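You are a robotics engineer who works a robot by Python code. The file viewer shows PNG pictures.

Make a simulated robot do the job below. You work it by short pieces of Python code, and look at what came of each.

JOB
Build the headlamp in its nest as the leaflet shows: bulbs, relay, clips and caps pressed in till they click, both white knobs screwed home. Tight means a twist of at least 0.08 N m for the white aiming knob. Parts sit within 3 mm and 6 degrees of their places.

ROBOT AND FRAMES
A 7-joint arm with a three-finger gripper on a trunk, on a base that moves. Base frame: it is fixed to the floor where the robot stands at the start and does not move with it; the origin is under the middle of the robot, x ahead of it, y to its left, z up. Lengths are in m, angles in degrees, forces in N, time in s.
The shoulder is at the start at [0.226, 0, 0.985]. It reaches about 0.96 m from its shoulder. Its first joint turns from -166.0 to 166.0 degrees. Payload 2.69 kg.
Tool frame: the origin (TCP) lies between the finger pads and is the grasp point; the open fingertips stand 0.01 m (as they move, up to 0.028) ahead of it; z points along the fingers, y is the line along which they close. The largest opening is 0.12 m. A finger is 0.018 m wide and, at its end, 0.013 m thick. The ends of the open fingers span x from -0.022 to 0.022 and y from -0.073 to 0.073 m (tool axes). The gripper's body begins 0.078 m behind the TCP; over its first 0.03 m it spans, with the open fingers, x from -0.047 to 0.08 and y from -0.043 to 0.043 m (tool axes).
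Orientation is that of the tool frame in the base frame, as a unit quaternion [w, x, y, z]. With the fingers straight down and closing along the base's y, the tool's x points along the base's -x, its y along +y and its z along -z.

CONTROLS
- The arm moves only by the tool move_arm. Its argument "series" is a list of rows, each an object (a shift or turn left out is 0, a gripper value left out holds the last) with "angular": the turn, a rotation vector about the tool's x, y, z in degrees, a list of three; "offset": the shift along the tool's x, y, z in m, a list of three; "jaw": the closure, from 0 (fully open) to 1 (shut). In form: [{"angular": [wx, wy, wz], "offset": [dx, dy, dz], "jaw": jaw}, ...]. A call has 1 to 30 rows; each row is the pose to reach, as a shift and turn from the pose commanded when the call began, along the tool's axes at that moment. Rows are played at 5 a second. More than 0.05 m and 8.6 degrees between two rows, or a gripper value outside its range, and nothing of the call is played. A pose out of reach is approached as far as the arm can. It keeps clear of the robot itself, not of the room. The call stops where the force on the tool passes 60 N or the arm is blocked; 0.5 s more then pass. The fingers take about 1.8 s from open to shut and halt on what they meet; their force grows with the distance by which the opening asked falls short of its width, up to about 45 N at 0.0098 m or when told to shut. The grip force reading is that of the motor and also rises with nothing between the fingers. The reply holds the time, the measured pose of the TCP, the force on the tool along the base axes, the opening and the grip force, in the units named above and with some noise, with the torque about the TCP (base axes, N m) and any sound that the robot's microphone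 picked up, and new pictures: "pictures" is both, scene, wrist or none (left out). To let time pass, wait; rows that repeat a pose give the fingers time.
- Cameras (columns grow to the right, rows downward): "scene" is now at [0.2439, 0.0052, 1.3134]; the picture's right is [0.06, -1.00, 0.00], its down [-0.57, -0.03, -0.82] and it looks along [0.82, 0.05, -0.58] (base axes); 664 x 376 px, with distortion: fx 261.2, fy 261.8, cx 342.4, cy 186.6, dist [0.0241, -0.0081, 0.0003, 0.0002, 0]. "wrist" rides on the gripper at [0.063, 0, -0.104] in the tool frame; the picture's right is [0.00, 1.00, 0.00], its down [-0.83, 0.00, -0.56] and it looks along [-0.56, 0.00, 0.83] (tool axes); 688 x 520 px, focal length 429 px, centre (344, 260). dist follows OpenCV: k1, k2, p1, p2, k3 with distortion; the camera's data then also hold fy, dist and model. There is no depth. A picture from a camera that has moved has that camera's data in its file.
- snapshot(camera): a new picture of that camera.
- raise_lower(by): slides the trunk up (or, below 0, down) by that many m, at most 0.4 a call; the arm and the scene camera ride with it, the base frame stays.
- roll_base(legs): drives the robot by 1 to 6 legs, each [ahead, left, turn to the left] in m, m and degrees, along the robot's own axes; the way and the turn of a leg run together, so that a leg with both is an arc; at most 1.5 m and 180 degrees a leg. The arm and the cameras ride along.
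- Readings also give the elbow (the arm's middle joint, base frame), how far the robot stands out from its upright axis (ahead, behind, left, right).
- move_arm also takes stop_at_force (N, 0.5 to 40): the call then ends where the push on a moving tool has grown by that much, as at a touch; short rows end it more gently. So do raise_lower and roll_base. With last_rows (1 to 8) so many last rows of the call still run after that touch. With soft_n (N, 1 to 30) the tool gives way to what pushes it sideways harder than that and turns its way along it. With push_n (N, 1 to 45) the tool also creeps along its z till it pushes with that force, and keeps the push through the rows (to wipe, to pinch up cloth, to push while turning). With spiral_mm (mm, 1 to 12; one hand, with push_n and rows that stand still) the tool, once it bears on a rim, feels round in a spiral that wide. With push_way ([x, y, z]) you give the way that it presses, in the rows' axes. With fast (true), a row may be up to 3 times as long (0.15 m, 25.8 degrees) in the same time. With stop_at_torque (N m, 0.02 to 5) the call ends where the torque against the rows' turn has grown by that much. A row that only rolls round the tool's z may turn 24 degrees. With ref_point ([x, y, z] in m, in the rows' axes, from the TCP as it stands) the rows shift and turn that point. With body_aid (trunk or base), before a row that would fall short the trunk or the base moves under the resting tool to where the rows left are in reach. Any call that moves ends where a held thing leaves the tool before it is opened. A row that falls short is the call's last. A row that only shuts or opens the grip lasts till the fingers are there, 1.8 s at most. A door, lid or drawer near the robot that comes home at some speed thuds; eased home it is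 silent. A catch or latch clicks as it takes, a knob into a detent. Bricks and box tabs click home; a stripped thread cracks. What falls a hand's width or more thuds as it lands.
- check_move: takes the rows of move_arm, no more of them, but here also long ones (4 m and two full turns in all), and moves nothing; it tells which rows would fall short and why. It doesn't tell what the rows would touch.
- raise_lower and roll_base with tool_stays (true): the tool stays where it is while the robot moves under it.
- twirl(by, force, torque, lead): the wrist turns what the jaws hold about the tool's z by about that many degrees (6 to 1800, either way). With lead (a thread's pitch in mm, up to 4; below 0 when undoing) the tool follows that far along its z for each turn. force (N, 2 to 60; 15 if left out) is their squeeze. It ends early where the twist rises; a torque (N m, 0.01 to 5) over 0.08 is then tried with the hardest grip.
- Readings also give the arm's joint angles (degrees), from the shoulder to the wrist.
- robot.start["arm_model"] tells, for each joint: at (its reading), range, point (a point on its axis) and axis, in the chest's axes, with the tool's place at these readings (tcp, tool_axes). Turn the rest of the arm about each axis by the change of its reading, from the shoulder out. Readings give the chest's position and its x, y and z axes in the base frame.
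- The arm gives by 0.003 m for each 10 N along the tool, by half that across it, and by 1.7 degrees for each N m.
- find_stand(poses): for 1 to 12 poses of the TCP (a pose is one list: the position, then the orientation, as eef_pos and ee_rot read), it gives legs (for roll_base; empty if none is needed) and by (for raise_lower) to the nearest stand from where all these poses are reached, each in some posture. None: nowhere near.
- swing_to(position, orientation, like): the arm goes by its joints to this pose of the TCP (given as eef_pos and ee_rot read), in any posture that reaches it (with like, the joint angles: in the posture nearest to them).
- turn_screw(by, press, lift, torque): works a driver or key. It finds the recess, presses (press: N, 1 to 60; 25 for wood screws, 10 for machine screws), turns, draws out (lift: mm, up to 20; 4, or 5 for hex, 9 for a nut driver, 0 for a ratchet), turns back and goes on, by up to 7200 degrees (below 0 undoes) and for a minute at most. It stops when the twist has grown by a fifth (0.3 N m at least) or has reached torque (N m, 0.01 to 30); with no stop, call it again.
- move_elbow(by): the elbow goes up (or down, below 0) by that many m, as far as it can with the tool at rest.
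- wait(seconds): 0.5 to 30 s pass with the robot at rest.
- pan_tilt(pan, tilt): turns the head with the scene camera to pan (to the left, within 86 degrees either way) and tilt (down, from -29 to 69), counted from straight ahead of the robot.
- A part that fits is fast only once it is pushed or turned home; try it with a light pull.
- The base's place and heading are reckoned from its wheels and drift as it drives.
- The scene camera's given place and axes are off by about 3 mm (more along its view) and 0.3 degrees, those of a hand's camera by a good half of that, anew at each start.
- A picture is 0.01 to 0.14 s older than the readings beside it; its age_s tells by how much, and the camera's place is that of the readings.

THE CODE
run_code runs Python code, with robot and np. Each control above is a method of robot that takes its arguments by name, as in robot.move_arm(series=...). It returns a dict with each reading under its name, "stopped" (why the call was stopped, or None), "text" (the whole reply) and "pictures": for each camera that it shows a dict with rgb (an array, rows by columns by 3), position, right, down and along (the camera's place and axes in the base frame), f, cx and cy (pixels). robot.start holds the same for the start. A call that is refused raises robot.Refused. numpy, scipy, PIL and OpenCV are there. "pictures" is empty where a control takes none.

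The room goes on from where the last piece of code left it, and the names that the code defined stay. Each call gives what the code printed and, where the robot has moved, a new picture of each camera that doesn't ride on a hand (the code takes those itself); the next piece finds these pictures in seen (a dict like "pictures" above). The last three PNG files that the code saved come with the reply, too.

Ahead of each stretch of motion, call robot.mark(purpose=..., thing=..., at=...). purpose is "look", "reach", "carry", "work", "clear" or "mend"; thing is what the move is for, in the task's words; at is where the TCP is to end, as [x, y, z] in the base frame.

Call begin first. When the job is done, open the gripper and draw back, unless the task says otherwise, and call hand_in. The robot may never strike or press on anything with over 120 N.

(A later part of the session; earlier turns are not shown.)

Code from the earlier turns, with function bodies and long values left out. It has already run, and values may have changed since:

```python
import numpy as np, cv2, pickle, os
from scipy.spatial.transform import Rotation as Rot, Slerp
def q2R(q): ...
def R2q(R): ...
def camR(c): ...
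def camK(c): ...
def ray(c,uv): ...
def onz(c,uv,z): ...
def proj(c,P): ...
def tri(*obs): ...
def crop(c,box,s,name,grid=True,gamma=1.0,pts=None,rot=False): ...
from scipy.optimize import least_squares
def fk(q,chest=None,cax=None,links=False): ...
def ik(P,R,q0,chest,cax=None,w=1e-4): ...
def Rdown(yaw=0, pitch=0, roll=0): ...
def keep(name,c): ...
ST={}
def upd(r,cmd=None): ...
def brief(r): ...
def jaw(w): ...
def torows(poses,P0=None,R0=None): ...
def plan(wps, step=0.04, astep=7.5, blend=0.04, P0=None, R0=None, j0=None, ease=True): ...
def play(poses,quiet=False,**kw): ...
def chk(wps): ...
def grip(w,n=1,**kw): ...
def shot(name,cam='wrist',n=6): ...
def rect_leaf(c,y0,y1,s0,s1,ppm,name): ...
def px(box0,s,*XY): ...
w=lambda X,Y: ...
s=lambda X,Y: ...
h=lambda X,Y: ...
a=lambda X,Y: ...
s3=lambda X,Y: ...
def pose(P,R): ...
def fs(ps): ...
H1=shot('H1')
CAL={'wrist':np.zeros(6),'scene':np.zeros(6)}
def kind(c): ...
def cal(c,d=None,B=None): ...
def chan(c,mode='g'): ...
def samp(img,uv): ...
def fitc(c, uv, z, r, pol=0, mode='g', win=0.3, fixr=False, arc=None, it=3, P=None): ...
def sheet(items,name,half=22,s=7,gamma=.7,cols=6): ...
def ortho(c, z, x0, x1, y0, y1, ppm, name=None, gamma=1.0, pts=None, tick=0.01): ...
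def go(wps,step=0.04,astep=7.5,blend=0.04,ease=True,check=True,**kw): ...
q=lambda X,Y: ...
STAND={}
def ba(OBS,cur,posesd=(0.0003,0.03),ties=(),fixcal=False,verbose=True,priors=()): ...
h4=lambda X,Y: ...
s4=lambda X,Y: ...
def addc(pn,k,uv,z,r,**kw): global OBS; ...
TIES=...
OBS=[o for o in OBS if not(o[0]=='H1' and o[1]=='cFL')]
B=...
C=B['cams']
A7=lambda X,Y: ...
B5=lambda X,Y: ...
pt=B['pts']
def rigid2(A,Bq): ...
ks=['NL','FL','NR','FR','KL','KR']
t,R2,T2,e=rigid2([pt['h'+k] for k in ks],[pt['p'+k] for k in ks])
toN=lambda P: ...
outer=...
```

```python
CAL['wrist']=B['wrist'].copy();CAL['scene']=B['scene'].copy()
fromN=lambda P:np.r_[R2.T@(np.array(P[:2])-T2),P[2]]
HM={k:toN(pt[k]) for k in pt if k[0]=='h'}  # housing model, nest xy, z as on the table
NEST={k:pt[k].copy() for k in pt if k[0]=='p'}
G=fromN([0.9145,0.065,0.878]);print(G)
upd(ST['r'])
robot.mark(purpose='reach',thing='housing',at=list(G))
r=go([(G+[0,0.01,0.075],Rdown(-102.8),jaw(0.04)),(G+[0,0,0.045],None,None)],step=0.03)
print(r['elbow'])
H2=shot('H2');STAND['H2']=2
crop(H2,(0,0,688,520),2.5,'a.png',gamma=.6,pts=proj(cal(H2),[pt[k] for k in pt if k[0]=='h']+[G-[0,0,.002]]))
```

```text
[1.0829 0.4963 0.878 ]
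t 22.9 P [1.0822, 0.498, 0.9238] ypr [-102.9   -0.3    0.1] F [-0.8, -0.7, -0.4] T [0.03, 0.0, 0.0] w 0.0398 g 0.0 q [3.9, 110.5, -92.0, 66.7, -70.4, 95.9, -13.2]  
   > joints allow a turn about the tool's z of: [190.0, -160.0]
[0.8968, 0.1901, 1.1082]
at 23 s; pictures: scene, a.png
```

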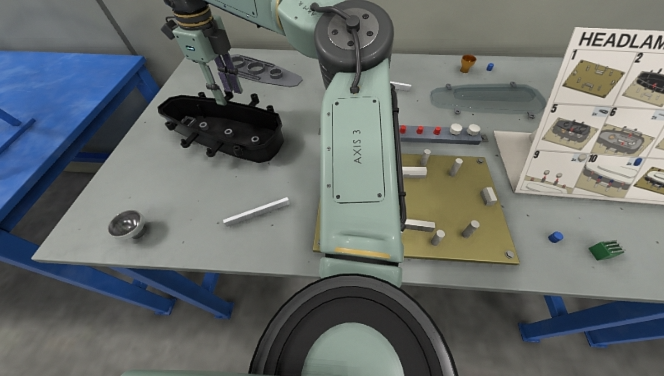

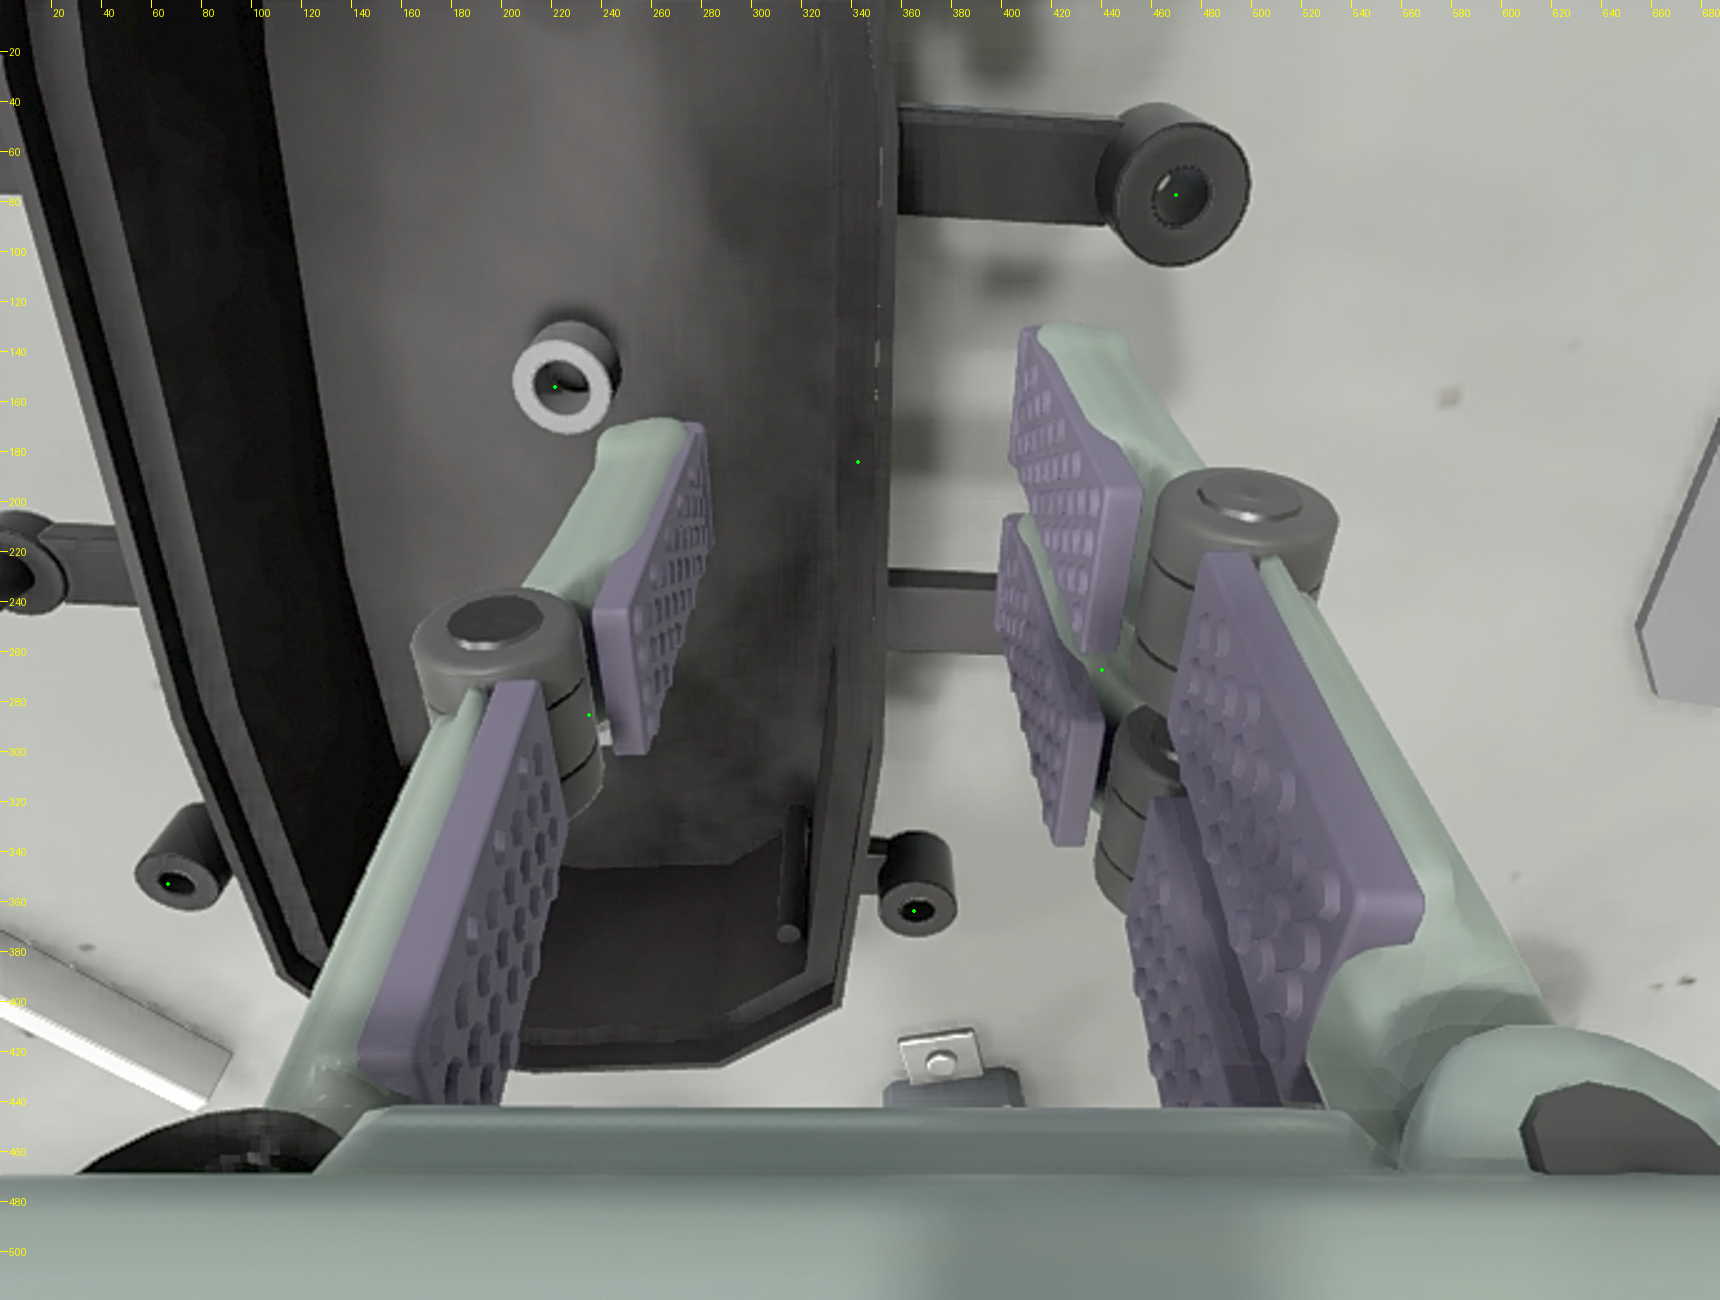

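```python
TC=np.array([0.063,0,-0.104]); a_=np.radians(33.85)
RC=np.array([[0,1,0],[-np.cos(a_),0,-np.sin(a_)],[-np.sin(a_),0,np.cos(a_)]]).T
def toolcam(c):
    o=dict(c); o.update(position=TC,right=RC[:,0],down=RC[:,1],along=RC[:,2]); return cal(o)
def onx(c,uv,x):
    o,v=ray(c,uv); return o+v*(x-o[0])/v[0]
tc=toolcam(H2)
print('w40: front tip',onx(tc,q(1021,329),0.022),onx(tc,q(1009,462),0.004),'rear',onx(tc,q(1005,516),-0.004),onx(tc,q(994,618),-0.022),'single',onx(tc,q(703,426),0.009),onx(tc,q(714,543),-0.009))
print('pad top',onx(tc,q(1103,488),0.022),onx(tc,q(632,611),0.009),'knuckle',onx(tc,q(1250,492),0.023),onx(tc,q(495,618),0.010))
print('w120',onx(tc,q(1403,381),0.022),onx(tc,q(1361,523),0.004),onx(tc,q(1342,585),-.004),onx(tc,q(1309,698),-.022),onx(tc,q(344,483),0.009),onx(tc,q(379,611),-.009))
items=[]
addc('H2','hs2',q(561,386),0.832,0.0089,pol=-1,win=.2)
for k,uv in dict(hKL=q(1181,195),hFR=q(918,910),hNR=q(176,884)).items(): addc('H2',k,uv,0.876,0.0085,pol=0,mode='s',win=.2)
Gc=G+[0.0006,0,0]
r=go([(Gc,None,None)],step=0.02,stop_at_force=10)
if not r['stopped']:
    r=grip(0.0)
    robot.mark(purpose='carry',thing='housing',at=[0.9145,0.065,0.889])
    r=go([(Gc+[0,0,0.04],None,None)],step=0.02)
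    H3=shot('H3'); crop(H3,(0,0,688,520),2.5,'a.png',gamma=.6)
```

```text
w40: front tip [0.022  0.0208 0.0318] [0.004  0.0207 0.0316] rear [-0.004   0.0208  0.0313] [-0.022   0.0207  0.0332] single [ 0.009  -0.0204  0.0318] [-0.009  -0.0203  0.0326]
pad top [ 0.022   0.0224 -0.0146] [ 0.009  -0.0216 -0.0149] knuckle [ 0.023   0.0346 -0.0175] [ 0.01   -0.0339 -0.0178]
w120 [0.022  0.0613 0.0133] [0.004  0.0615 0.0137] [-0.004   0.0608  0.0125] [-0.022   0.0611  0.0131] [ 0.009  -0.0609  0.0139] [-0.009  -0.0613  0.0141]
H2 hs2 [1.0272 0.5035 0.832 ] 0.009 0.12
H2 hKL [1.1315 0.5224 0.876 ] 0.0089 0.1
H2 hFR [1.0722 0.3993 0.876 ] 0.0079 0.17
H2 hNR [0.9329 0.4392 0.876 ] 0.0079 0.13
t 25.1 P [1.0837, 0.4977, 0.8775] ypr [-102.9   -0.3    0.1] F [-0.6, -0.1, 0.2] T [-0.01, 0.0, 0.01] w 0.0398 g 0.2 q [4.9, 107.4, -93.9, 70.0, -72.4, 92.2, -11.9]  
   > joints allow a turn about the tool's z of: [190.0, -160.0]
t 26.2 P [1.083, 0.4975, 0.8788] ypr [-103.1   -0.2   -0.6] F [0.8, -0.5, 0.9] T [0.03, 0.38, 0.0] w 0.0075 g 40.0 q [4.7, 107.3, -93.8, 69.4, -71.9, 92.6, -12.2]  
   > mean force: [0.16, 0.08, 0.26]
   > joints allow a turn about the tool's z of: [190.0, -160.0]
t 27.4 P [1.0843, 0.4978, 0.918] ypr [-103.1   -0.2    0.1] F [-0.3, 0.3, -3.3] T [-0.02, -0.16, -0.02] w 0.0075 g 44.3 q [3.9, 110.1, -92.2, 66.8, -70.7, 95.7, -13.3]  
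   > joints allow a turn about the tool's z of: [190.0, -160.0]
at 27 s; pictures: scene, a.png
```

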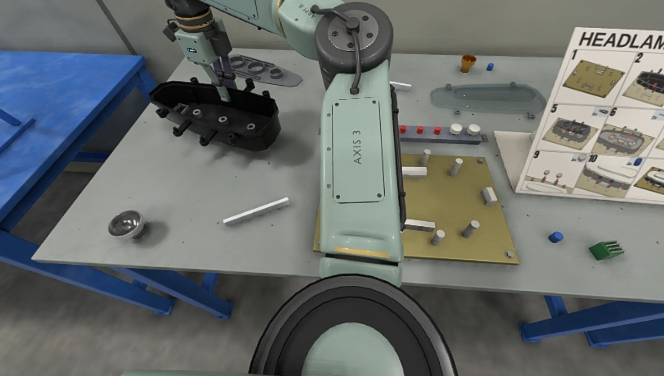

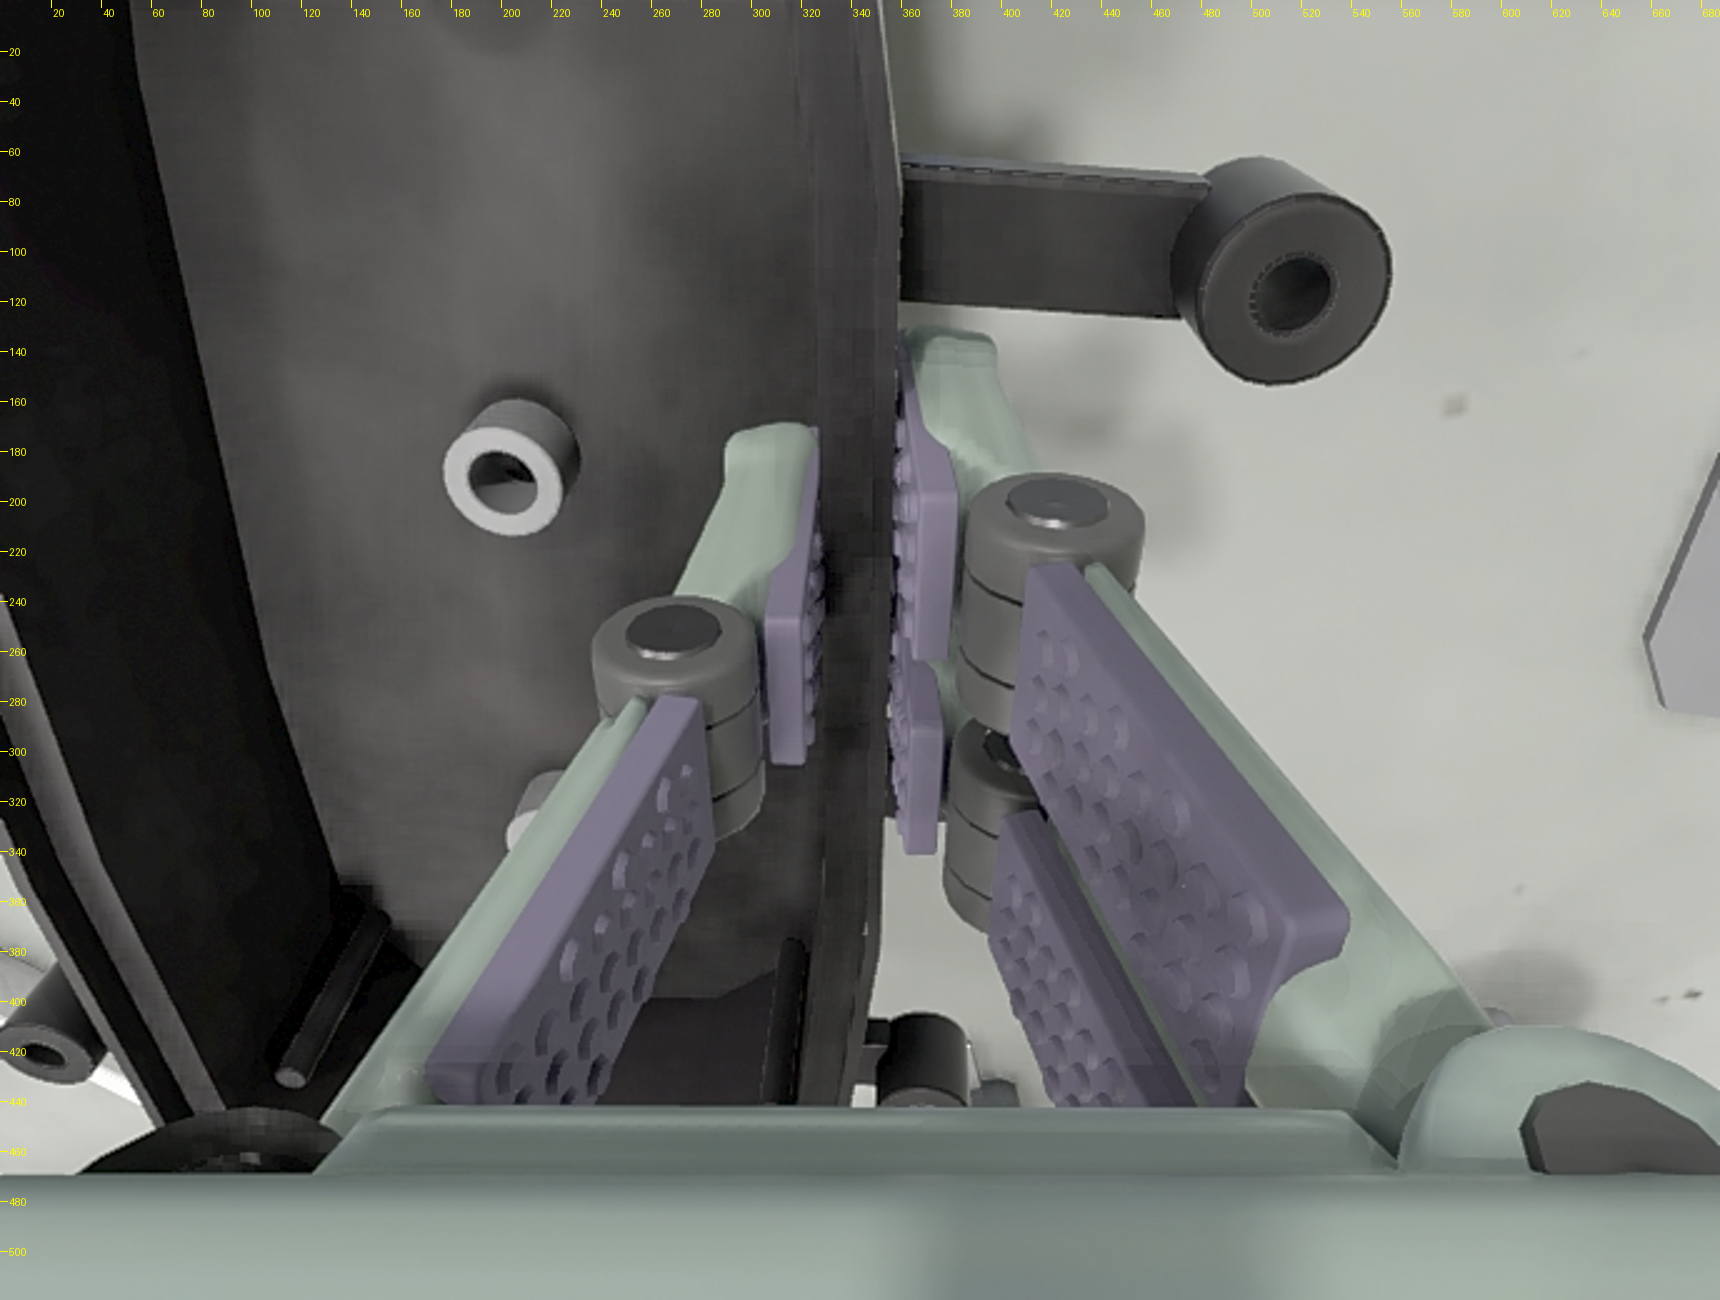

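```python
B=ba(OBS,2,posesd=(0.0007,0.1),ties=TIES); C=B['cams']; pt=B['pts']
CAL['wrist']=B['wrist'].copy();CAL['scene']=B['scene'].copy()
t,R2,T2,e=rigid2([pt['h'+k] for k in ks],[pt['p'+k] for k in ks]);print(np.degrees(t),T2,np.abs(e).max())
HM={k:toN(pt[k]) for k in pt if k[0]=='h'}; NEST={k:pt[k].copy() for k in pt if k[0]=='p'}
HM['postNR']=toN(onz(C['H1'],B5(561,1008),0.8605));HM['postFR']=toN(onz(C['H1'],B5(1129,1019),0.8605))
HM['postFL']=toN(onz(C['H1'],A7(1098,971),0.8605));HM['postNL']=toN(onz(C['H1'],A7(323,943),0.8605))
print(HM)
def pnp(c,model,uvs,x0,sd=None):
    model=np.array(model);uvs=np.array(uvs); m0=model.mean(0); R0,T0=x0
    f=lambda x:((proj(c,((model-m0)@Rot.from_rotvec(x[3:]).as_matrix().T+m0+x[:3])@R0.T+T0)-uvs)/(1 if sd is None else np.array(sd)[:,None])).ravel()
    s=least_squares(f,np.zeros(6),x_scale=1e-3); dR=Rot.from_rotvec(s.x[3:]).as_matrix()
    return R0@dR,R0@(m0+s.x[:3]-dR@m0)+T0,s.fun
# nominal: model -> tool
Rn=Rdown(-86.7); R0=Rn.T; T0=-Rn.T@np.array([0.9145,0.065,0.878])
tc=toolcam(H3)
# camera expressed in the model frame
def camin(c,R,T):
    o=dict(c); Rc=R.T@camR(c); o.update(position=R.T@(np.array(c['position'])-T),right=Rc[:,0],down=Rc[:,1],along=Rc[:,2]); return o
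uvs={'hs2':q(504,481),'hKL':q(1294,292),'hNR':q(45,1054),'postNR':q(291,1077)}
Rh,Th,e=pnp(tc,[HM[k] for k in uvs],list(uvs.values()),(R0,T0))
for it in range(2):
    cm=camin(tc,Rh,Th)
    for k,r_ in(('hs2',0.009),('hKL',0.009),('hNR',0.0037),('postNR',0.0025)):
        f=fitc(cm,uvs[k],HM[k][2],r_,mode='s',win=.2); uvs[k]=f['uv']; print(k,f['r'],f['res'])
    Rh,Th,e=pnp(tc,[HM[k] for k in uvs],list(uvs.values()),(Rh,Th)); print(e)
print('tool in housing frame: P',-Rh.T@Th,'rot vs nominal',Rot.from_matrix(Rh.T@Rn.T).as_rotvec(degrees=True))
S5=shot('S5','scene')
Rw=ST['R']@Rh; Tw=ST['R']@Th+ST['P']
crop(S5,(140,60,295,165),11,'a.png',gamma=.5,pts=proj(cal(S5),[Rw@v+Tw for v in HM.values()]))
```

```text
cost 17.6 n 174 wrist mm [-0.2274 -1.4242 -0.0946] +- [0.9089 1.2934 1.355 ] deg [-0.1047  0.1881 -0.0708] +- [0.1064 0.0939 0.1006]
scene [-1.6854 -3.1441 -3.5078] [ 0.1104 -0.2245 -0.1499] {1: array([-0.0006,  0.0027,  0.0009])}
  H1 rms 0.05 worst hFR 0.13 dpose [ 0.69  0.33 -0.03] [-0.05  0.12  0.1 ]
  H2 rms 0.04 worst hFR 0.09 dpose [-0.33 -0.01 -0.46] [-0.02 -0.03 -0.01]
  N1 rms 0.11 worst cNR 0.29 dpose [-0.29  0.16  0.52] [ 0.05 -0.09 -0.09]
  N2 rms 0.13 worst cFR 0.47 dpose [-0.19 -0.73 -0.2 ] [ 0.01  0.05 -0.03]
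  S3 rms 0.12 worst cNR 0.39 dpose [ 0.11  0.01 -0.01] [0.01 0.02 0.  ]
  S4 rms 0.16 worst c2 0.4 dpose [-0.2  -0.17 -0.06] [ 0.   -0.04 -0.02]
  W1 rms 0.15 worst cFR 0.73 dpose [ 0.12 -0.1   0.16] [-0.02  0.01  0.  ]
16.13580873853983 [ 0.0116 -0.7131] 0.0003227359553229503
{'hFL': array([0.9178, 0.1594, 0.8754]), 'hFR': array([ 0.9307, -0.031 ,  0.8754]), 'hKL': array([0.9532, 0.1044, 0.8753]), 'hKR': array([0.9576, 0.0292, 0.8753]), 'hNL': array([0.7996, 0.1588, 0.8754]), 'hNR': array([ 0.7854, -0.0314,  0.8755]), 'hs1': array([0.8577, 0.1311, 0.8314]), 'hs2': array([0.8582, 0.0569, 0.8314]), 'hs3': array([ 0.8586, -0.0194,  0.8314]), 'postNR': array([ 0.8124, -0.0568,  0.8605]), 'postFR': array([ 0.9044, -0.0557,  0.8605]), 'postFL': array([0.8916, 0.1576, 0.8605]), 'postNL': array([0.8237, 0.1574, 0.8605])}
hs2 0.009071396758731302 0.08663073202323053
hKL 0.009027876567619093 0.13357485414230968
hNR 0.003244060406010876 0.16331906639034388
postNR 0.002852096075769755 0.11598397793674538
[-0.1547 -0.2584  0.0522  0.0444  0.663  -0.0461 -0.6758  0.2843]
hs2 0.009055689017583341 0.08910108006066675
hKL 0.00899402404267052 0.13637301591980378
hNR 0.0032781942498737076 0.14211882718479846
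postNR 0.0028403837765132766 0.1455114628235567
[-0.1334 -0.1565  0.0581  0.0126  0.6312 -0.0145 -0.6774  0.1852]
tool in housing frame: P [0.914  0.0667 0.8774] rot vs nominal [-0.0473  1.9338  0.0953]
at 27 s; pictures: a.png
```

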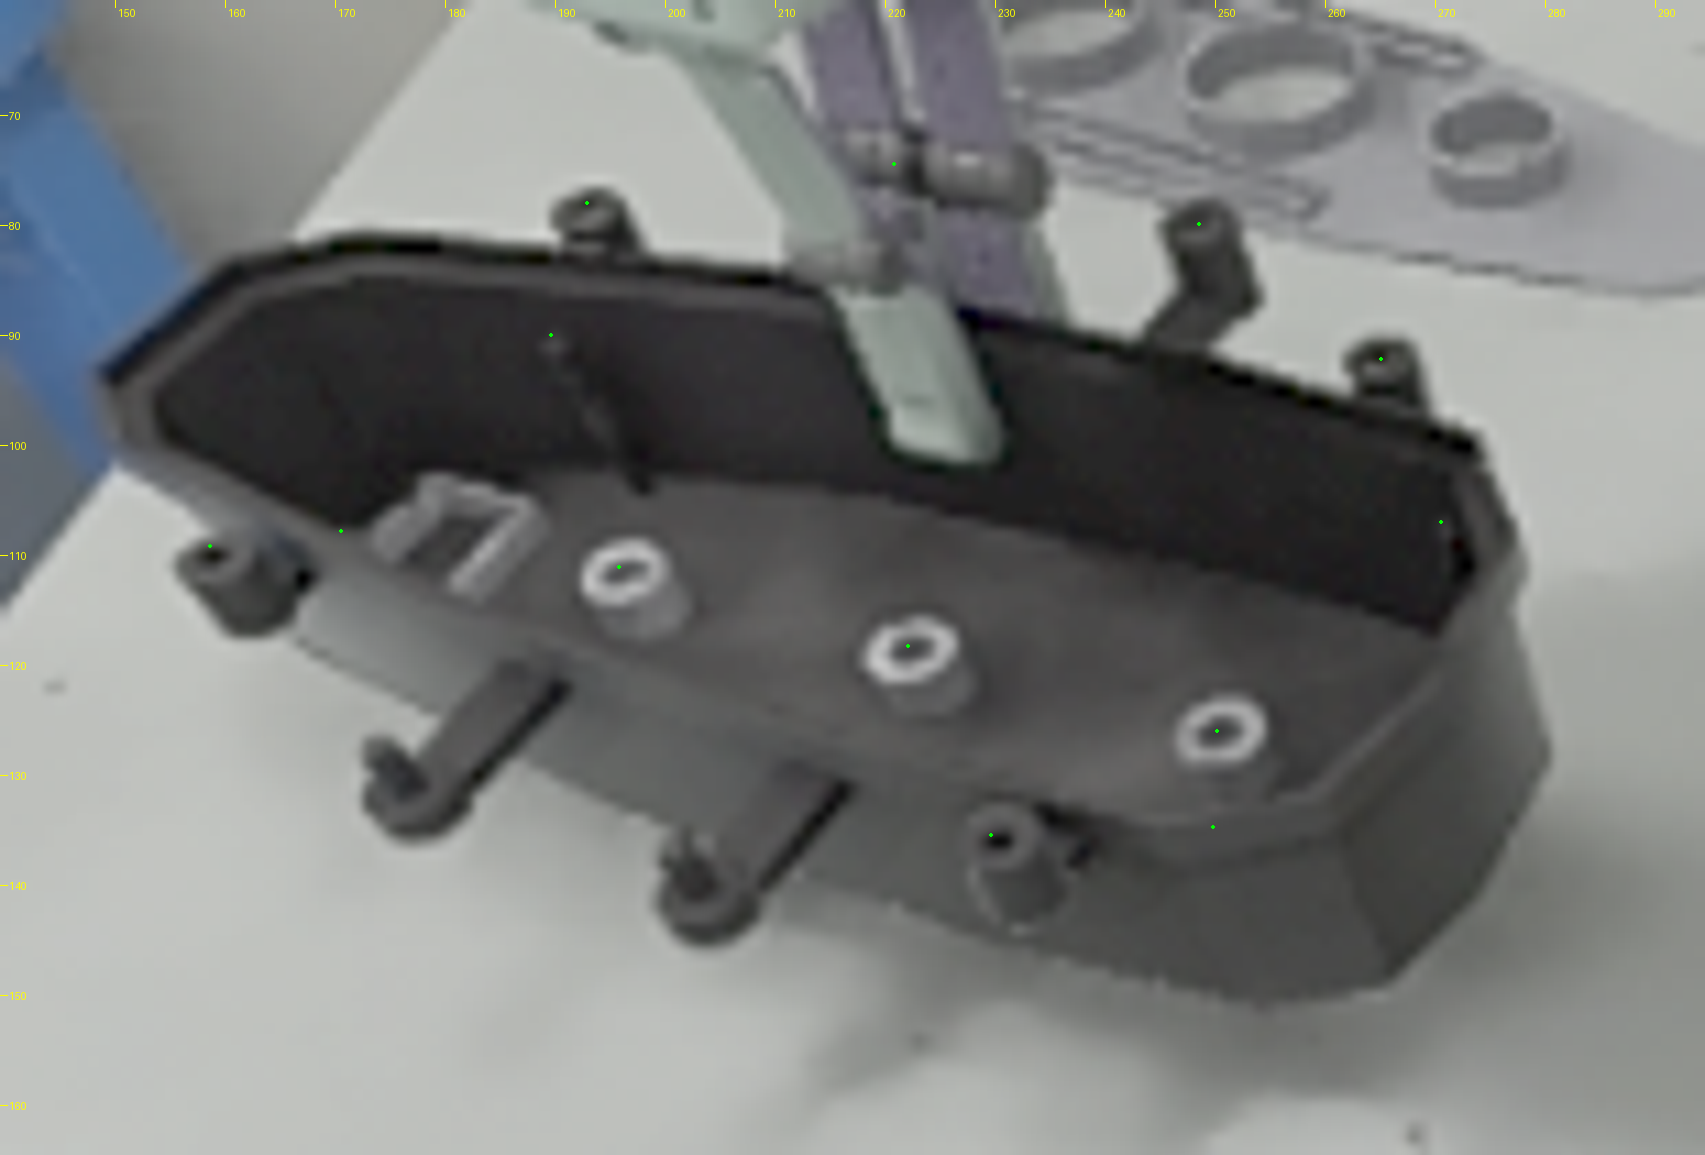

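```python
PH=-Rh.T@Th+[0,0,0.0105]; RH=Rh.T
robot.mark(purpose='carry',thing='housing',at=list(PH))
r=go([([1.07,0.46,0.97],None,None),(PH+[0.005,0.03,0.082],RH,None),(PH+[0,0,0.045],None,None)],step=0.035,blend=0.05)
print(r['elbow'])
H4=shot('H4');STAND['H4']=2
crop(H4,(0,0,688,450),2.5,'a.png',gamma=.6,pts=proj(cal(H4),list(NEST.values())))
S6=shot('S6','scene');crop(S6,(300,80,530,275),7,'b.png',gamma=.6)
```

```text
t 31.1 P [0.915, 0.0665, 0.9333] ypr [-86.6  -0.3  -1.7] F [0.3, 0.8, -2.8] T [-0.03, -0.2, -0.01] w 0.0075 g 45.0 q [80.9, 106.0, -69.0, 119.4, -64.1, 100.6, -49.3]  
   > joints allow a turn about the tool's z of: [40.0, -120.0]
[0.6457, -0.1535, 1.0932]
at 31 s; pictures: scene, a.png, b.png
```

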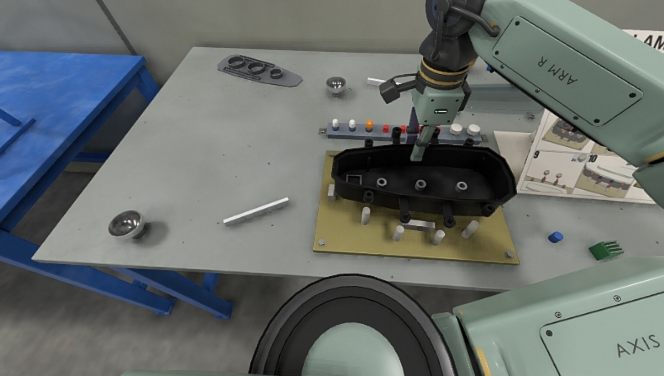

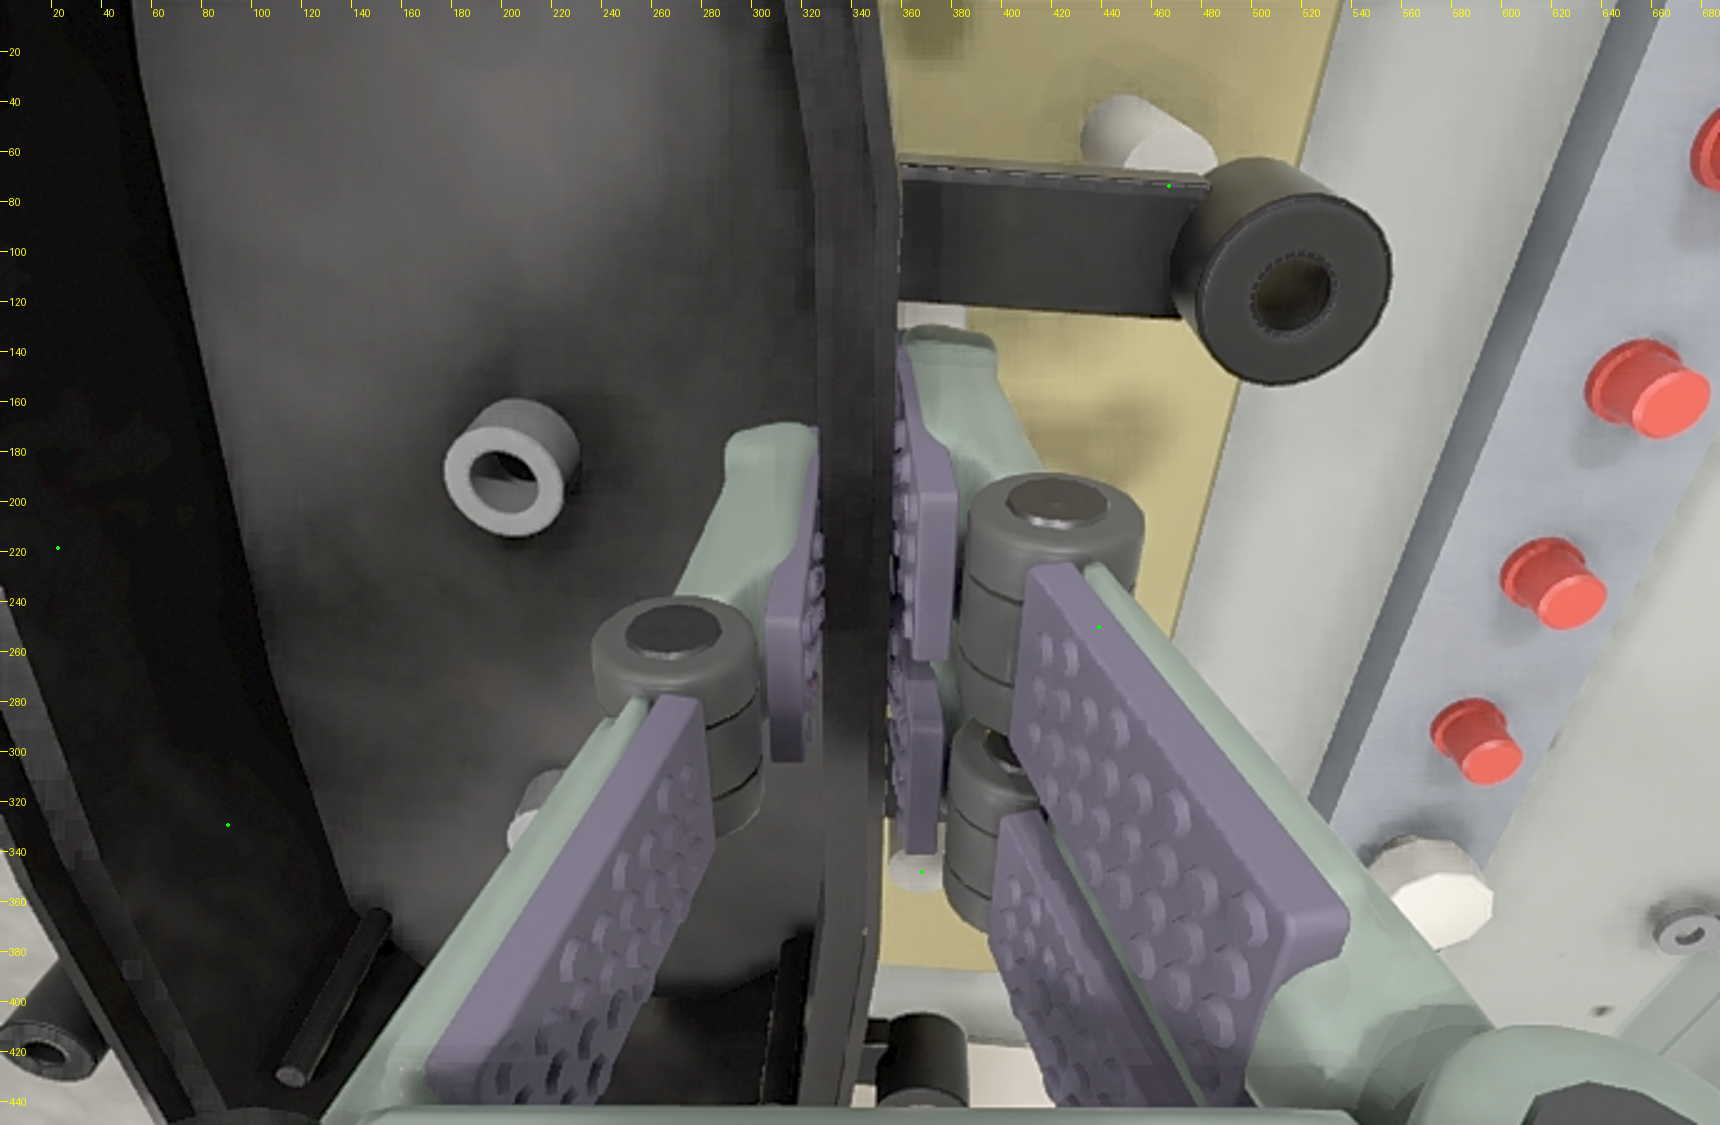

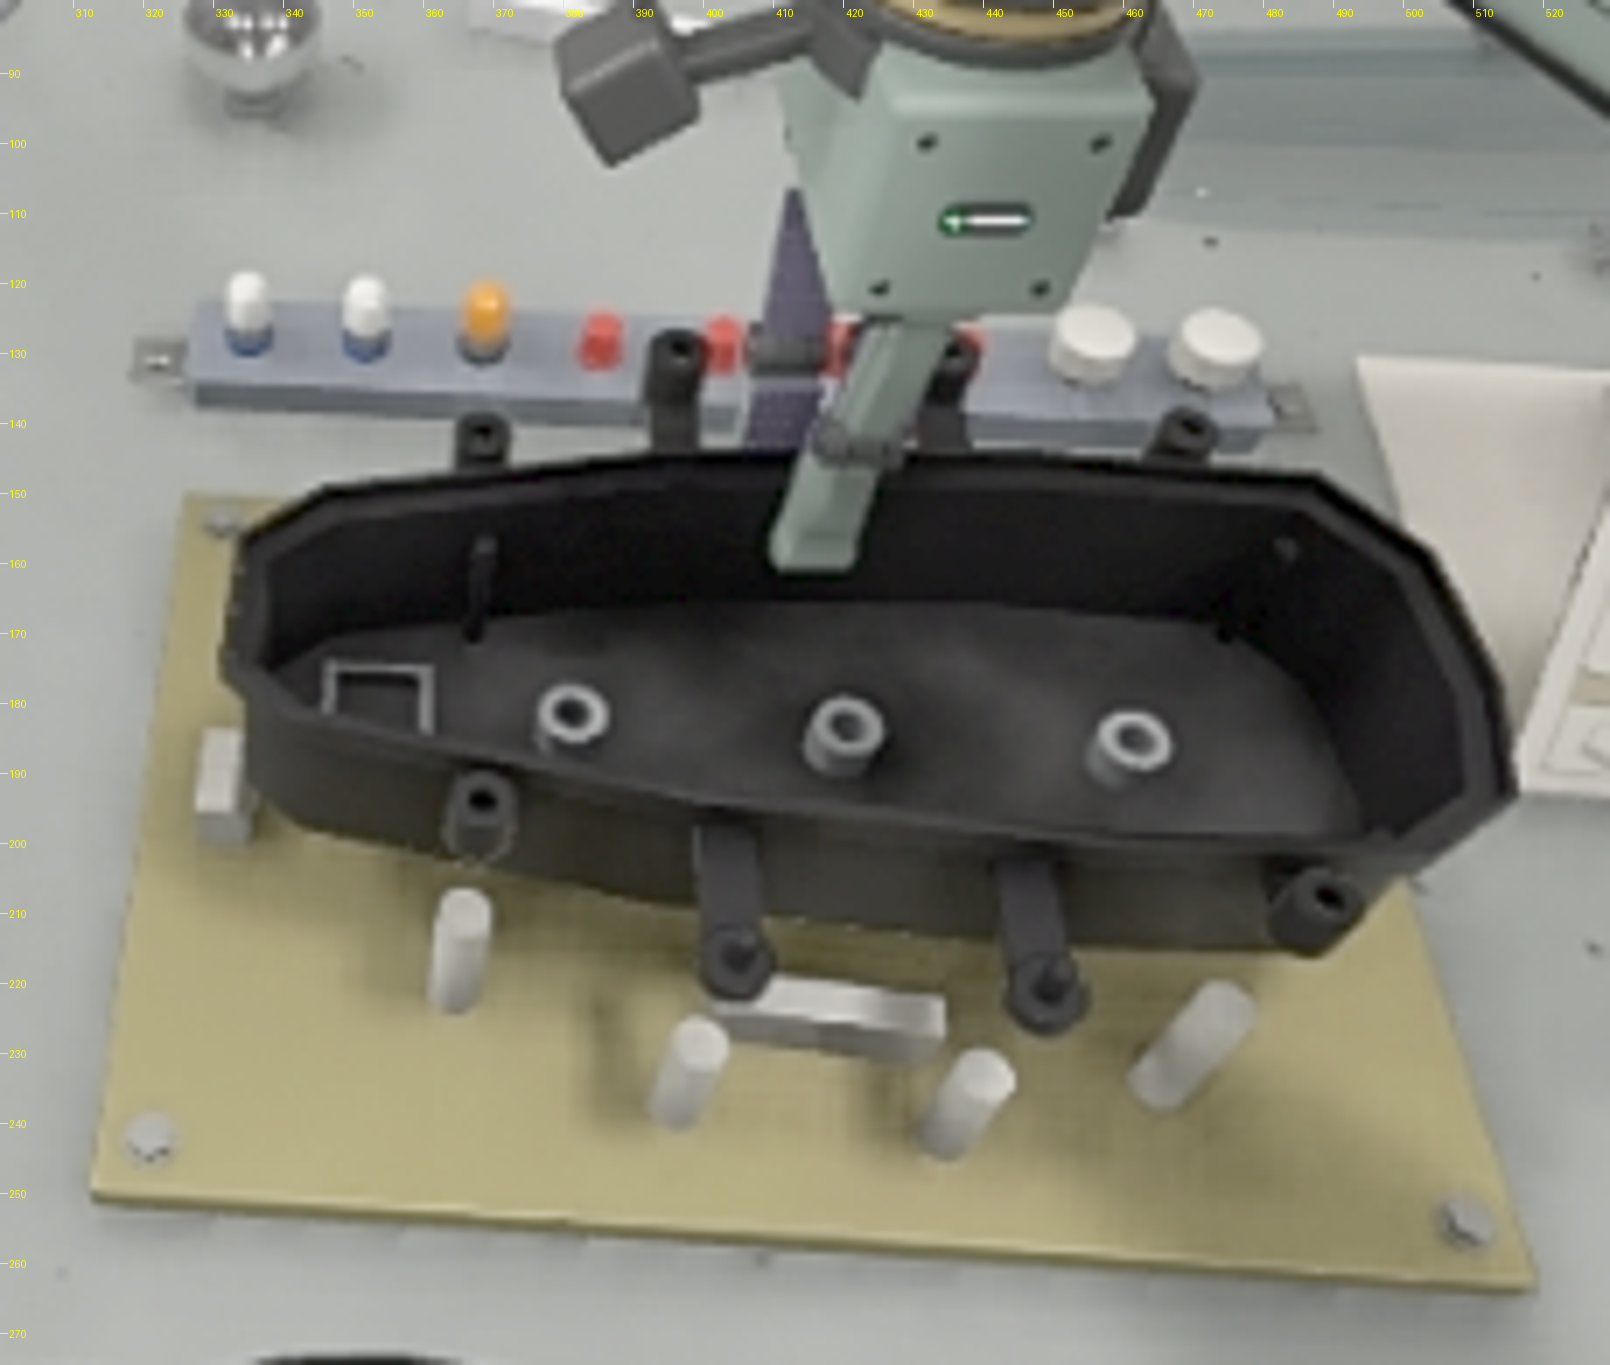

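```python
r=go([(PH+[-0.0004,0,0.012],None,None)],step=0.015,stop_at_force=8)
if not r['stopped']:
    r=go([(PH+[-0.0004,0,-0.004],None,None)],step=0.003,ease=False,stop_at_force=7)
print(PH)
S7=shot('S7','scene');crop(S7,(300,100,530,275),7,'b.png',gamma=.6)
H5=shot('H5');crop(H5,(0,0,688,450),2.5,'a.png',gamma=.6)
```

```text
t 32.8 P [0.9136, 0.0673, 0.9007] ypr [-86.5  -1.2  -1.9] F [1.8, -3.9, 1.6] T [0.48, -0.06, 0.14] w 0.0075 g 45.2 q [81.1, 103.3, -72.4, 121.6, -67.1, 98.2, -49.1]  
   > joints allow a turn about the tool's z of: [60.0, -130.0]
t 34.0 P [0.913, 0.0668, 0.897] ypr [-86.4  -1.2  -1.6] F [2.9, -3.2, -1.0] T [0.18, -0.11, -0.01] w 0.0075 g 44.7 q [81.5, 103.0, -72.5, 121.9, -67.6, 97.9, -49.3] STOP: stopped in row 4: the force on the tool changed by as much as was asked; the commanded pose now lies on the row's line, as far along as the tool got
   > joints allow a turn about the tool's z of: [60.0, -130.0]
   > stopped in row 4: the force on the tool changed by as much as was asked; the commanded pose now lies on the row's line, as far along as the tool got
[0.914  0.0667 0.8879]
at 34 s; pictures: scene, b.png, a.png
```

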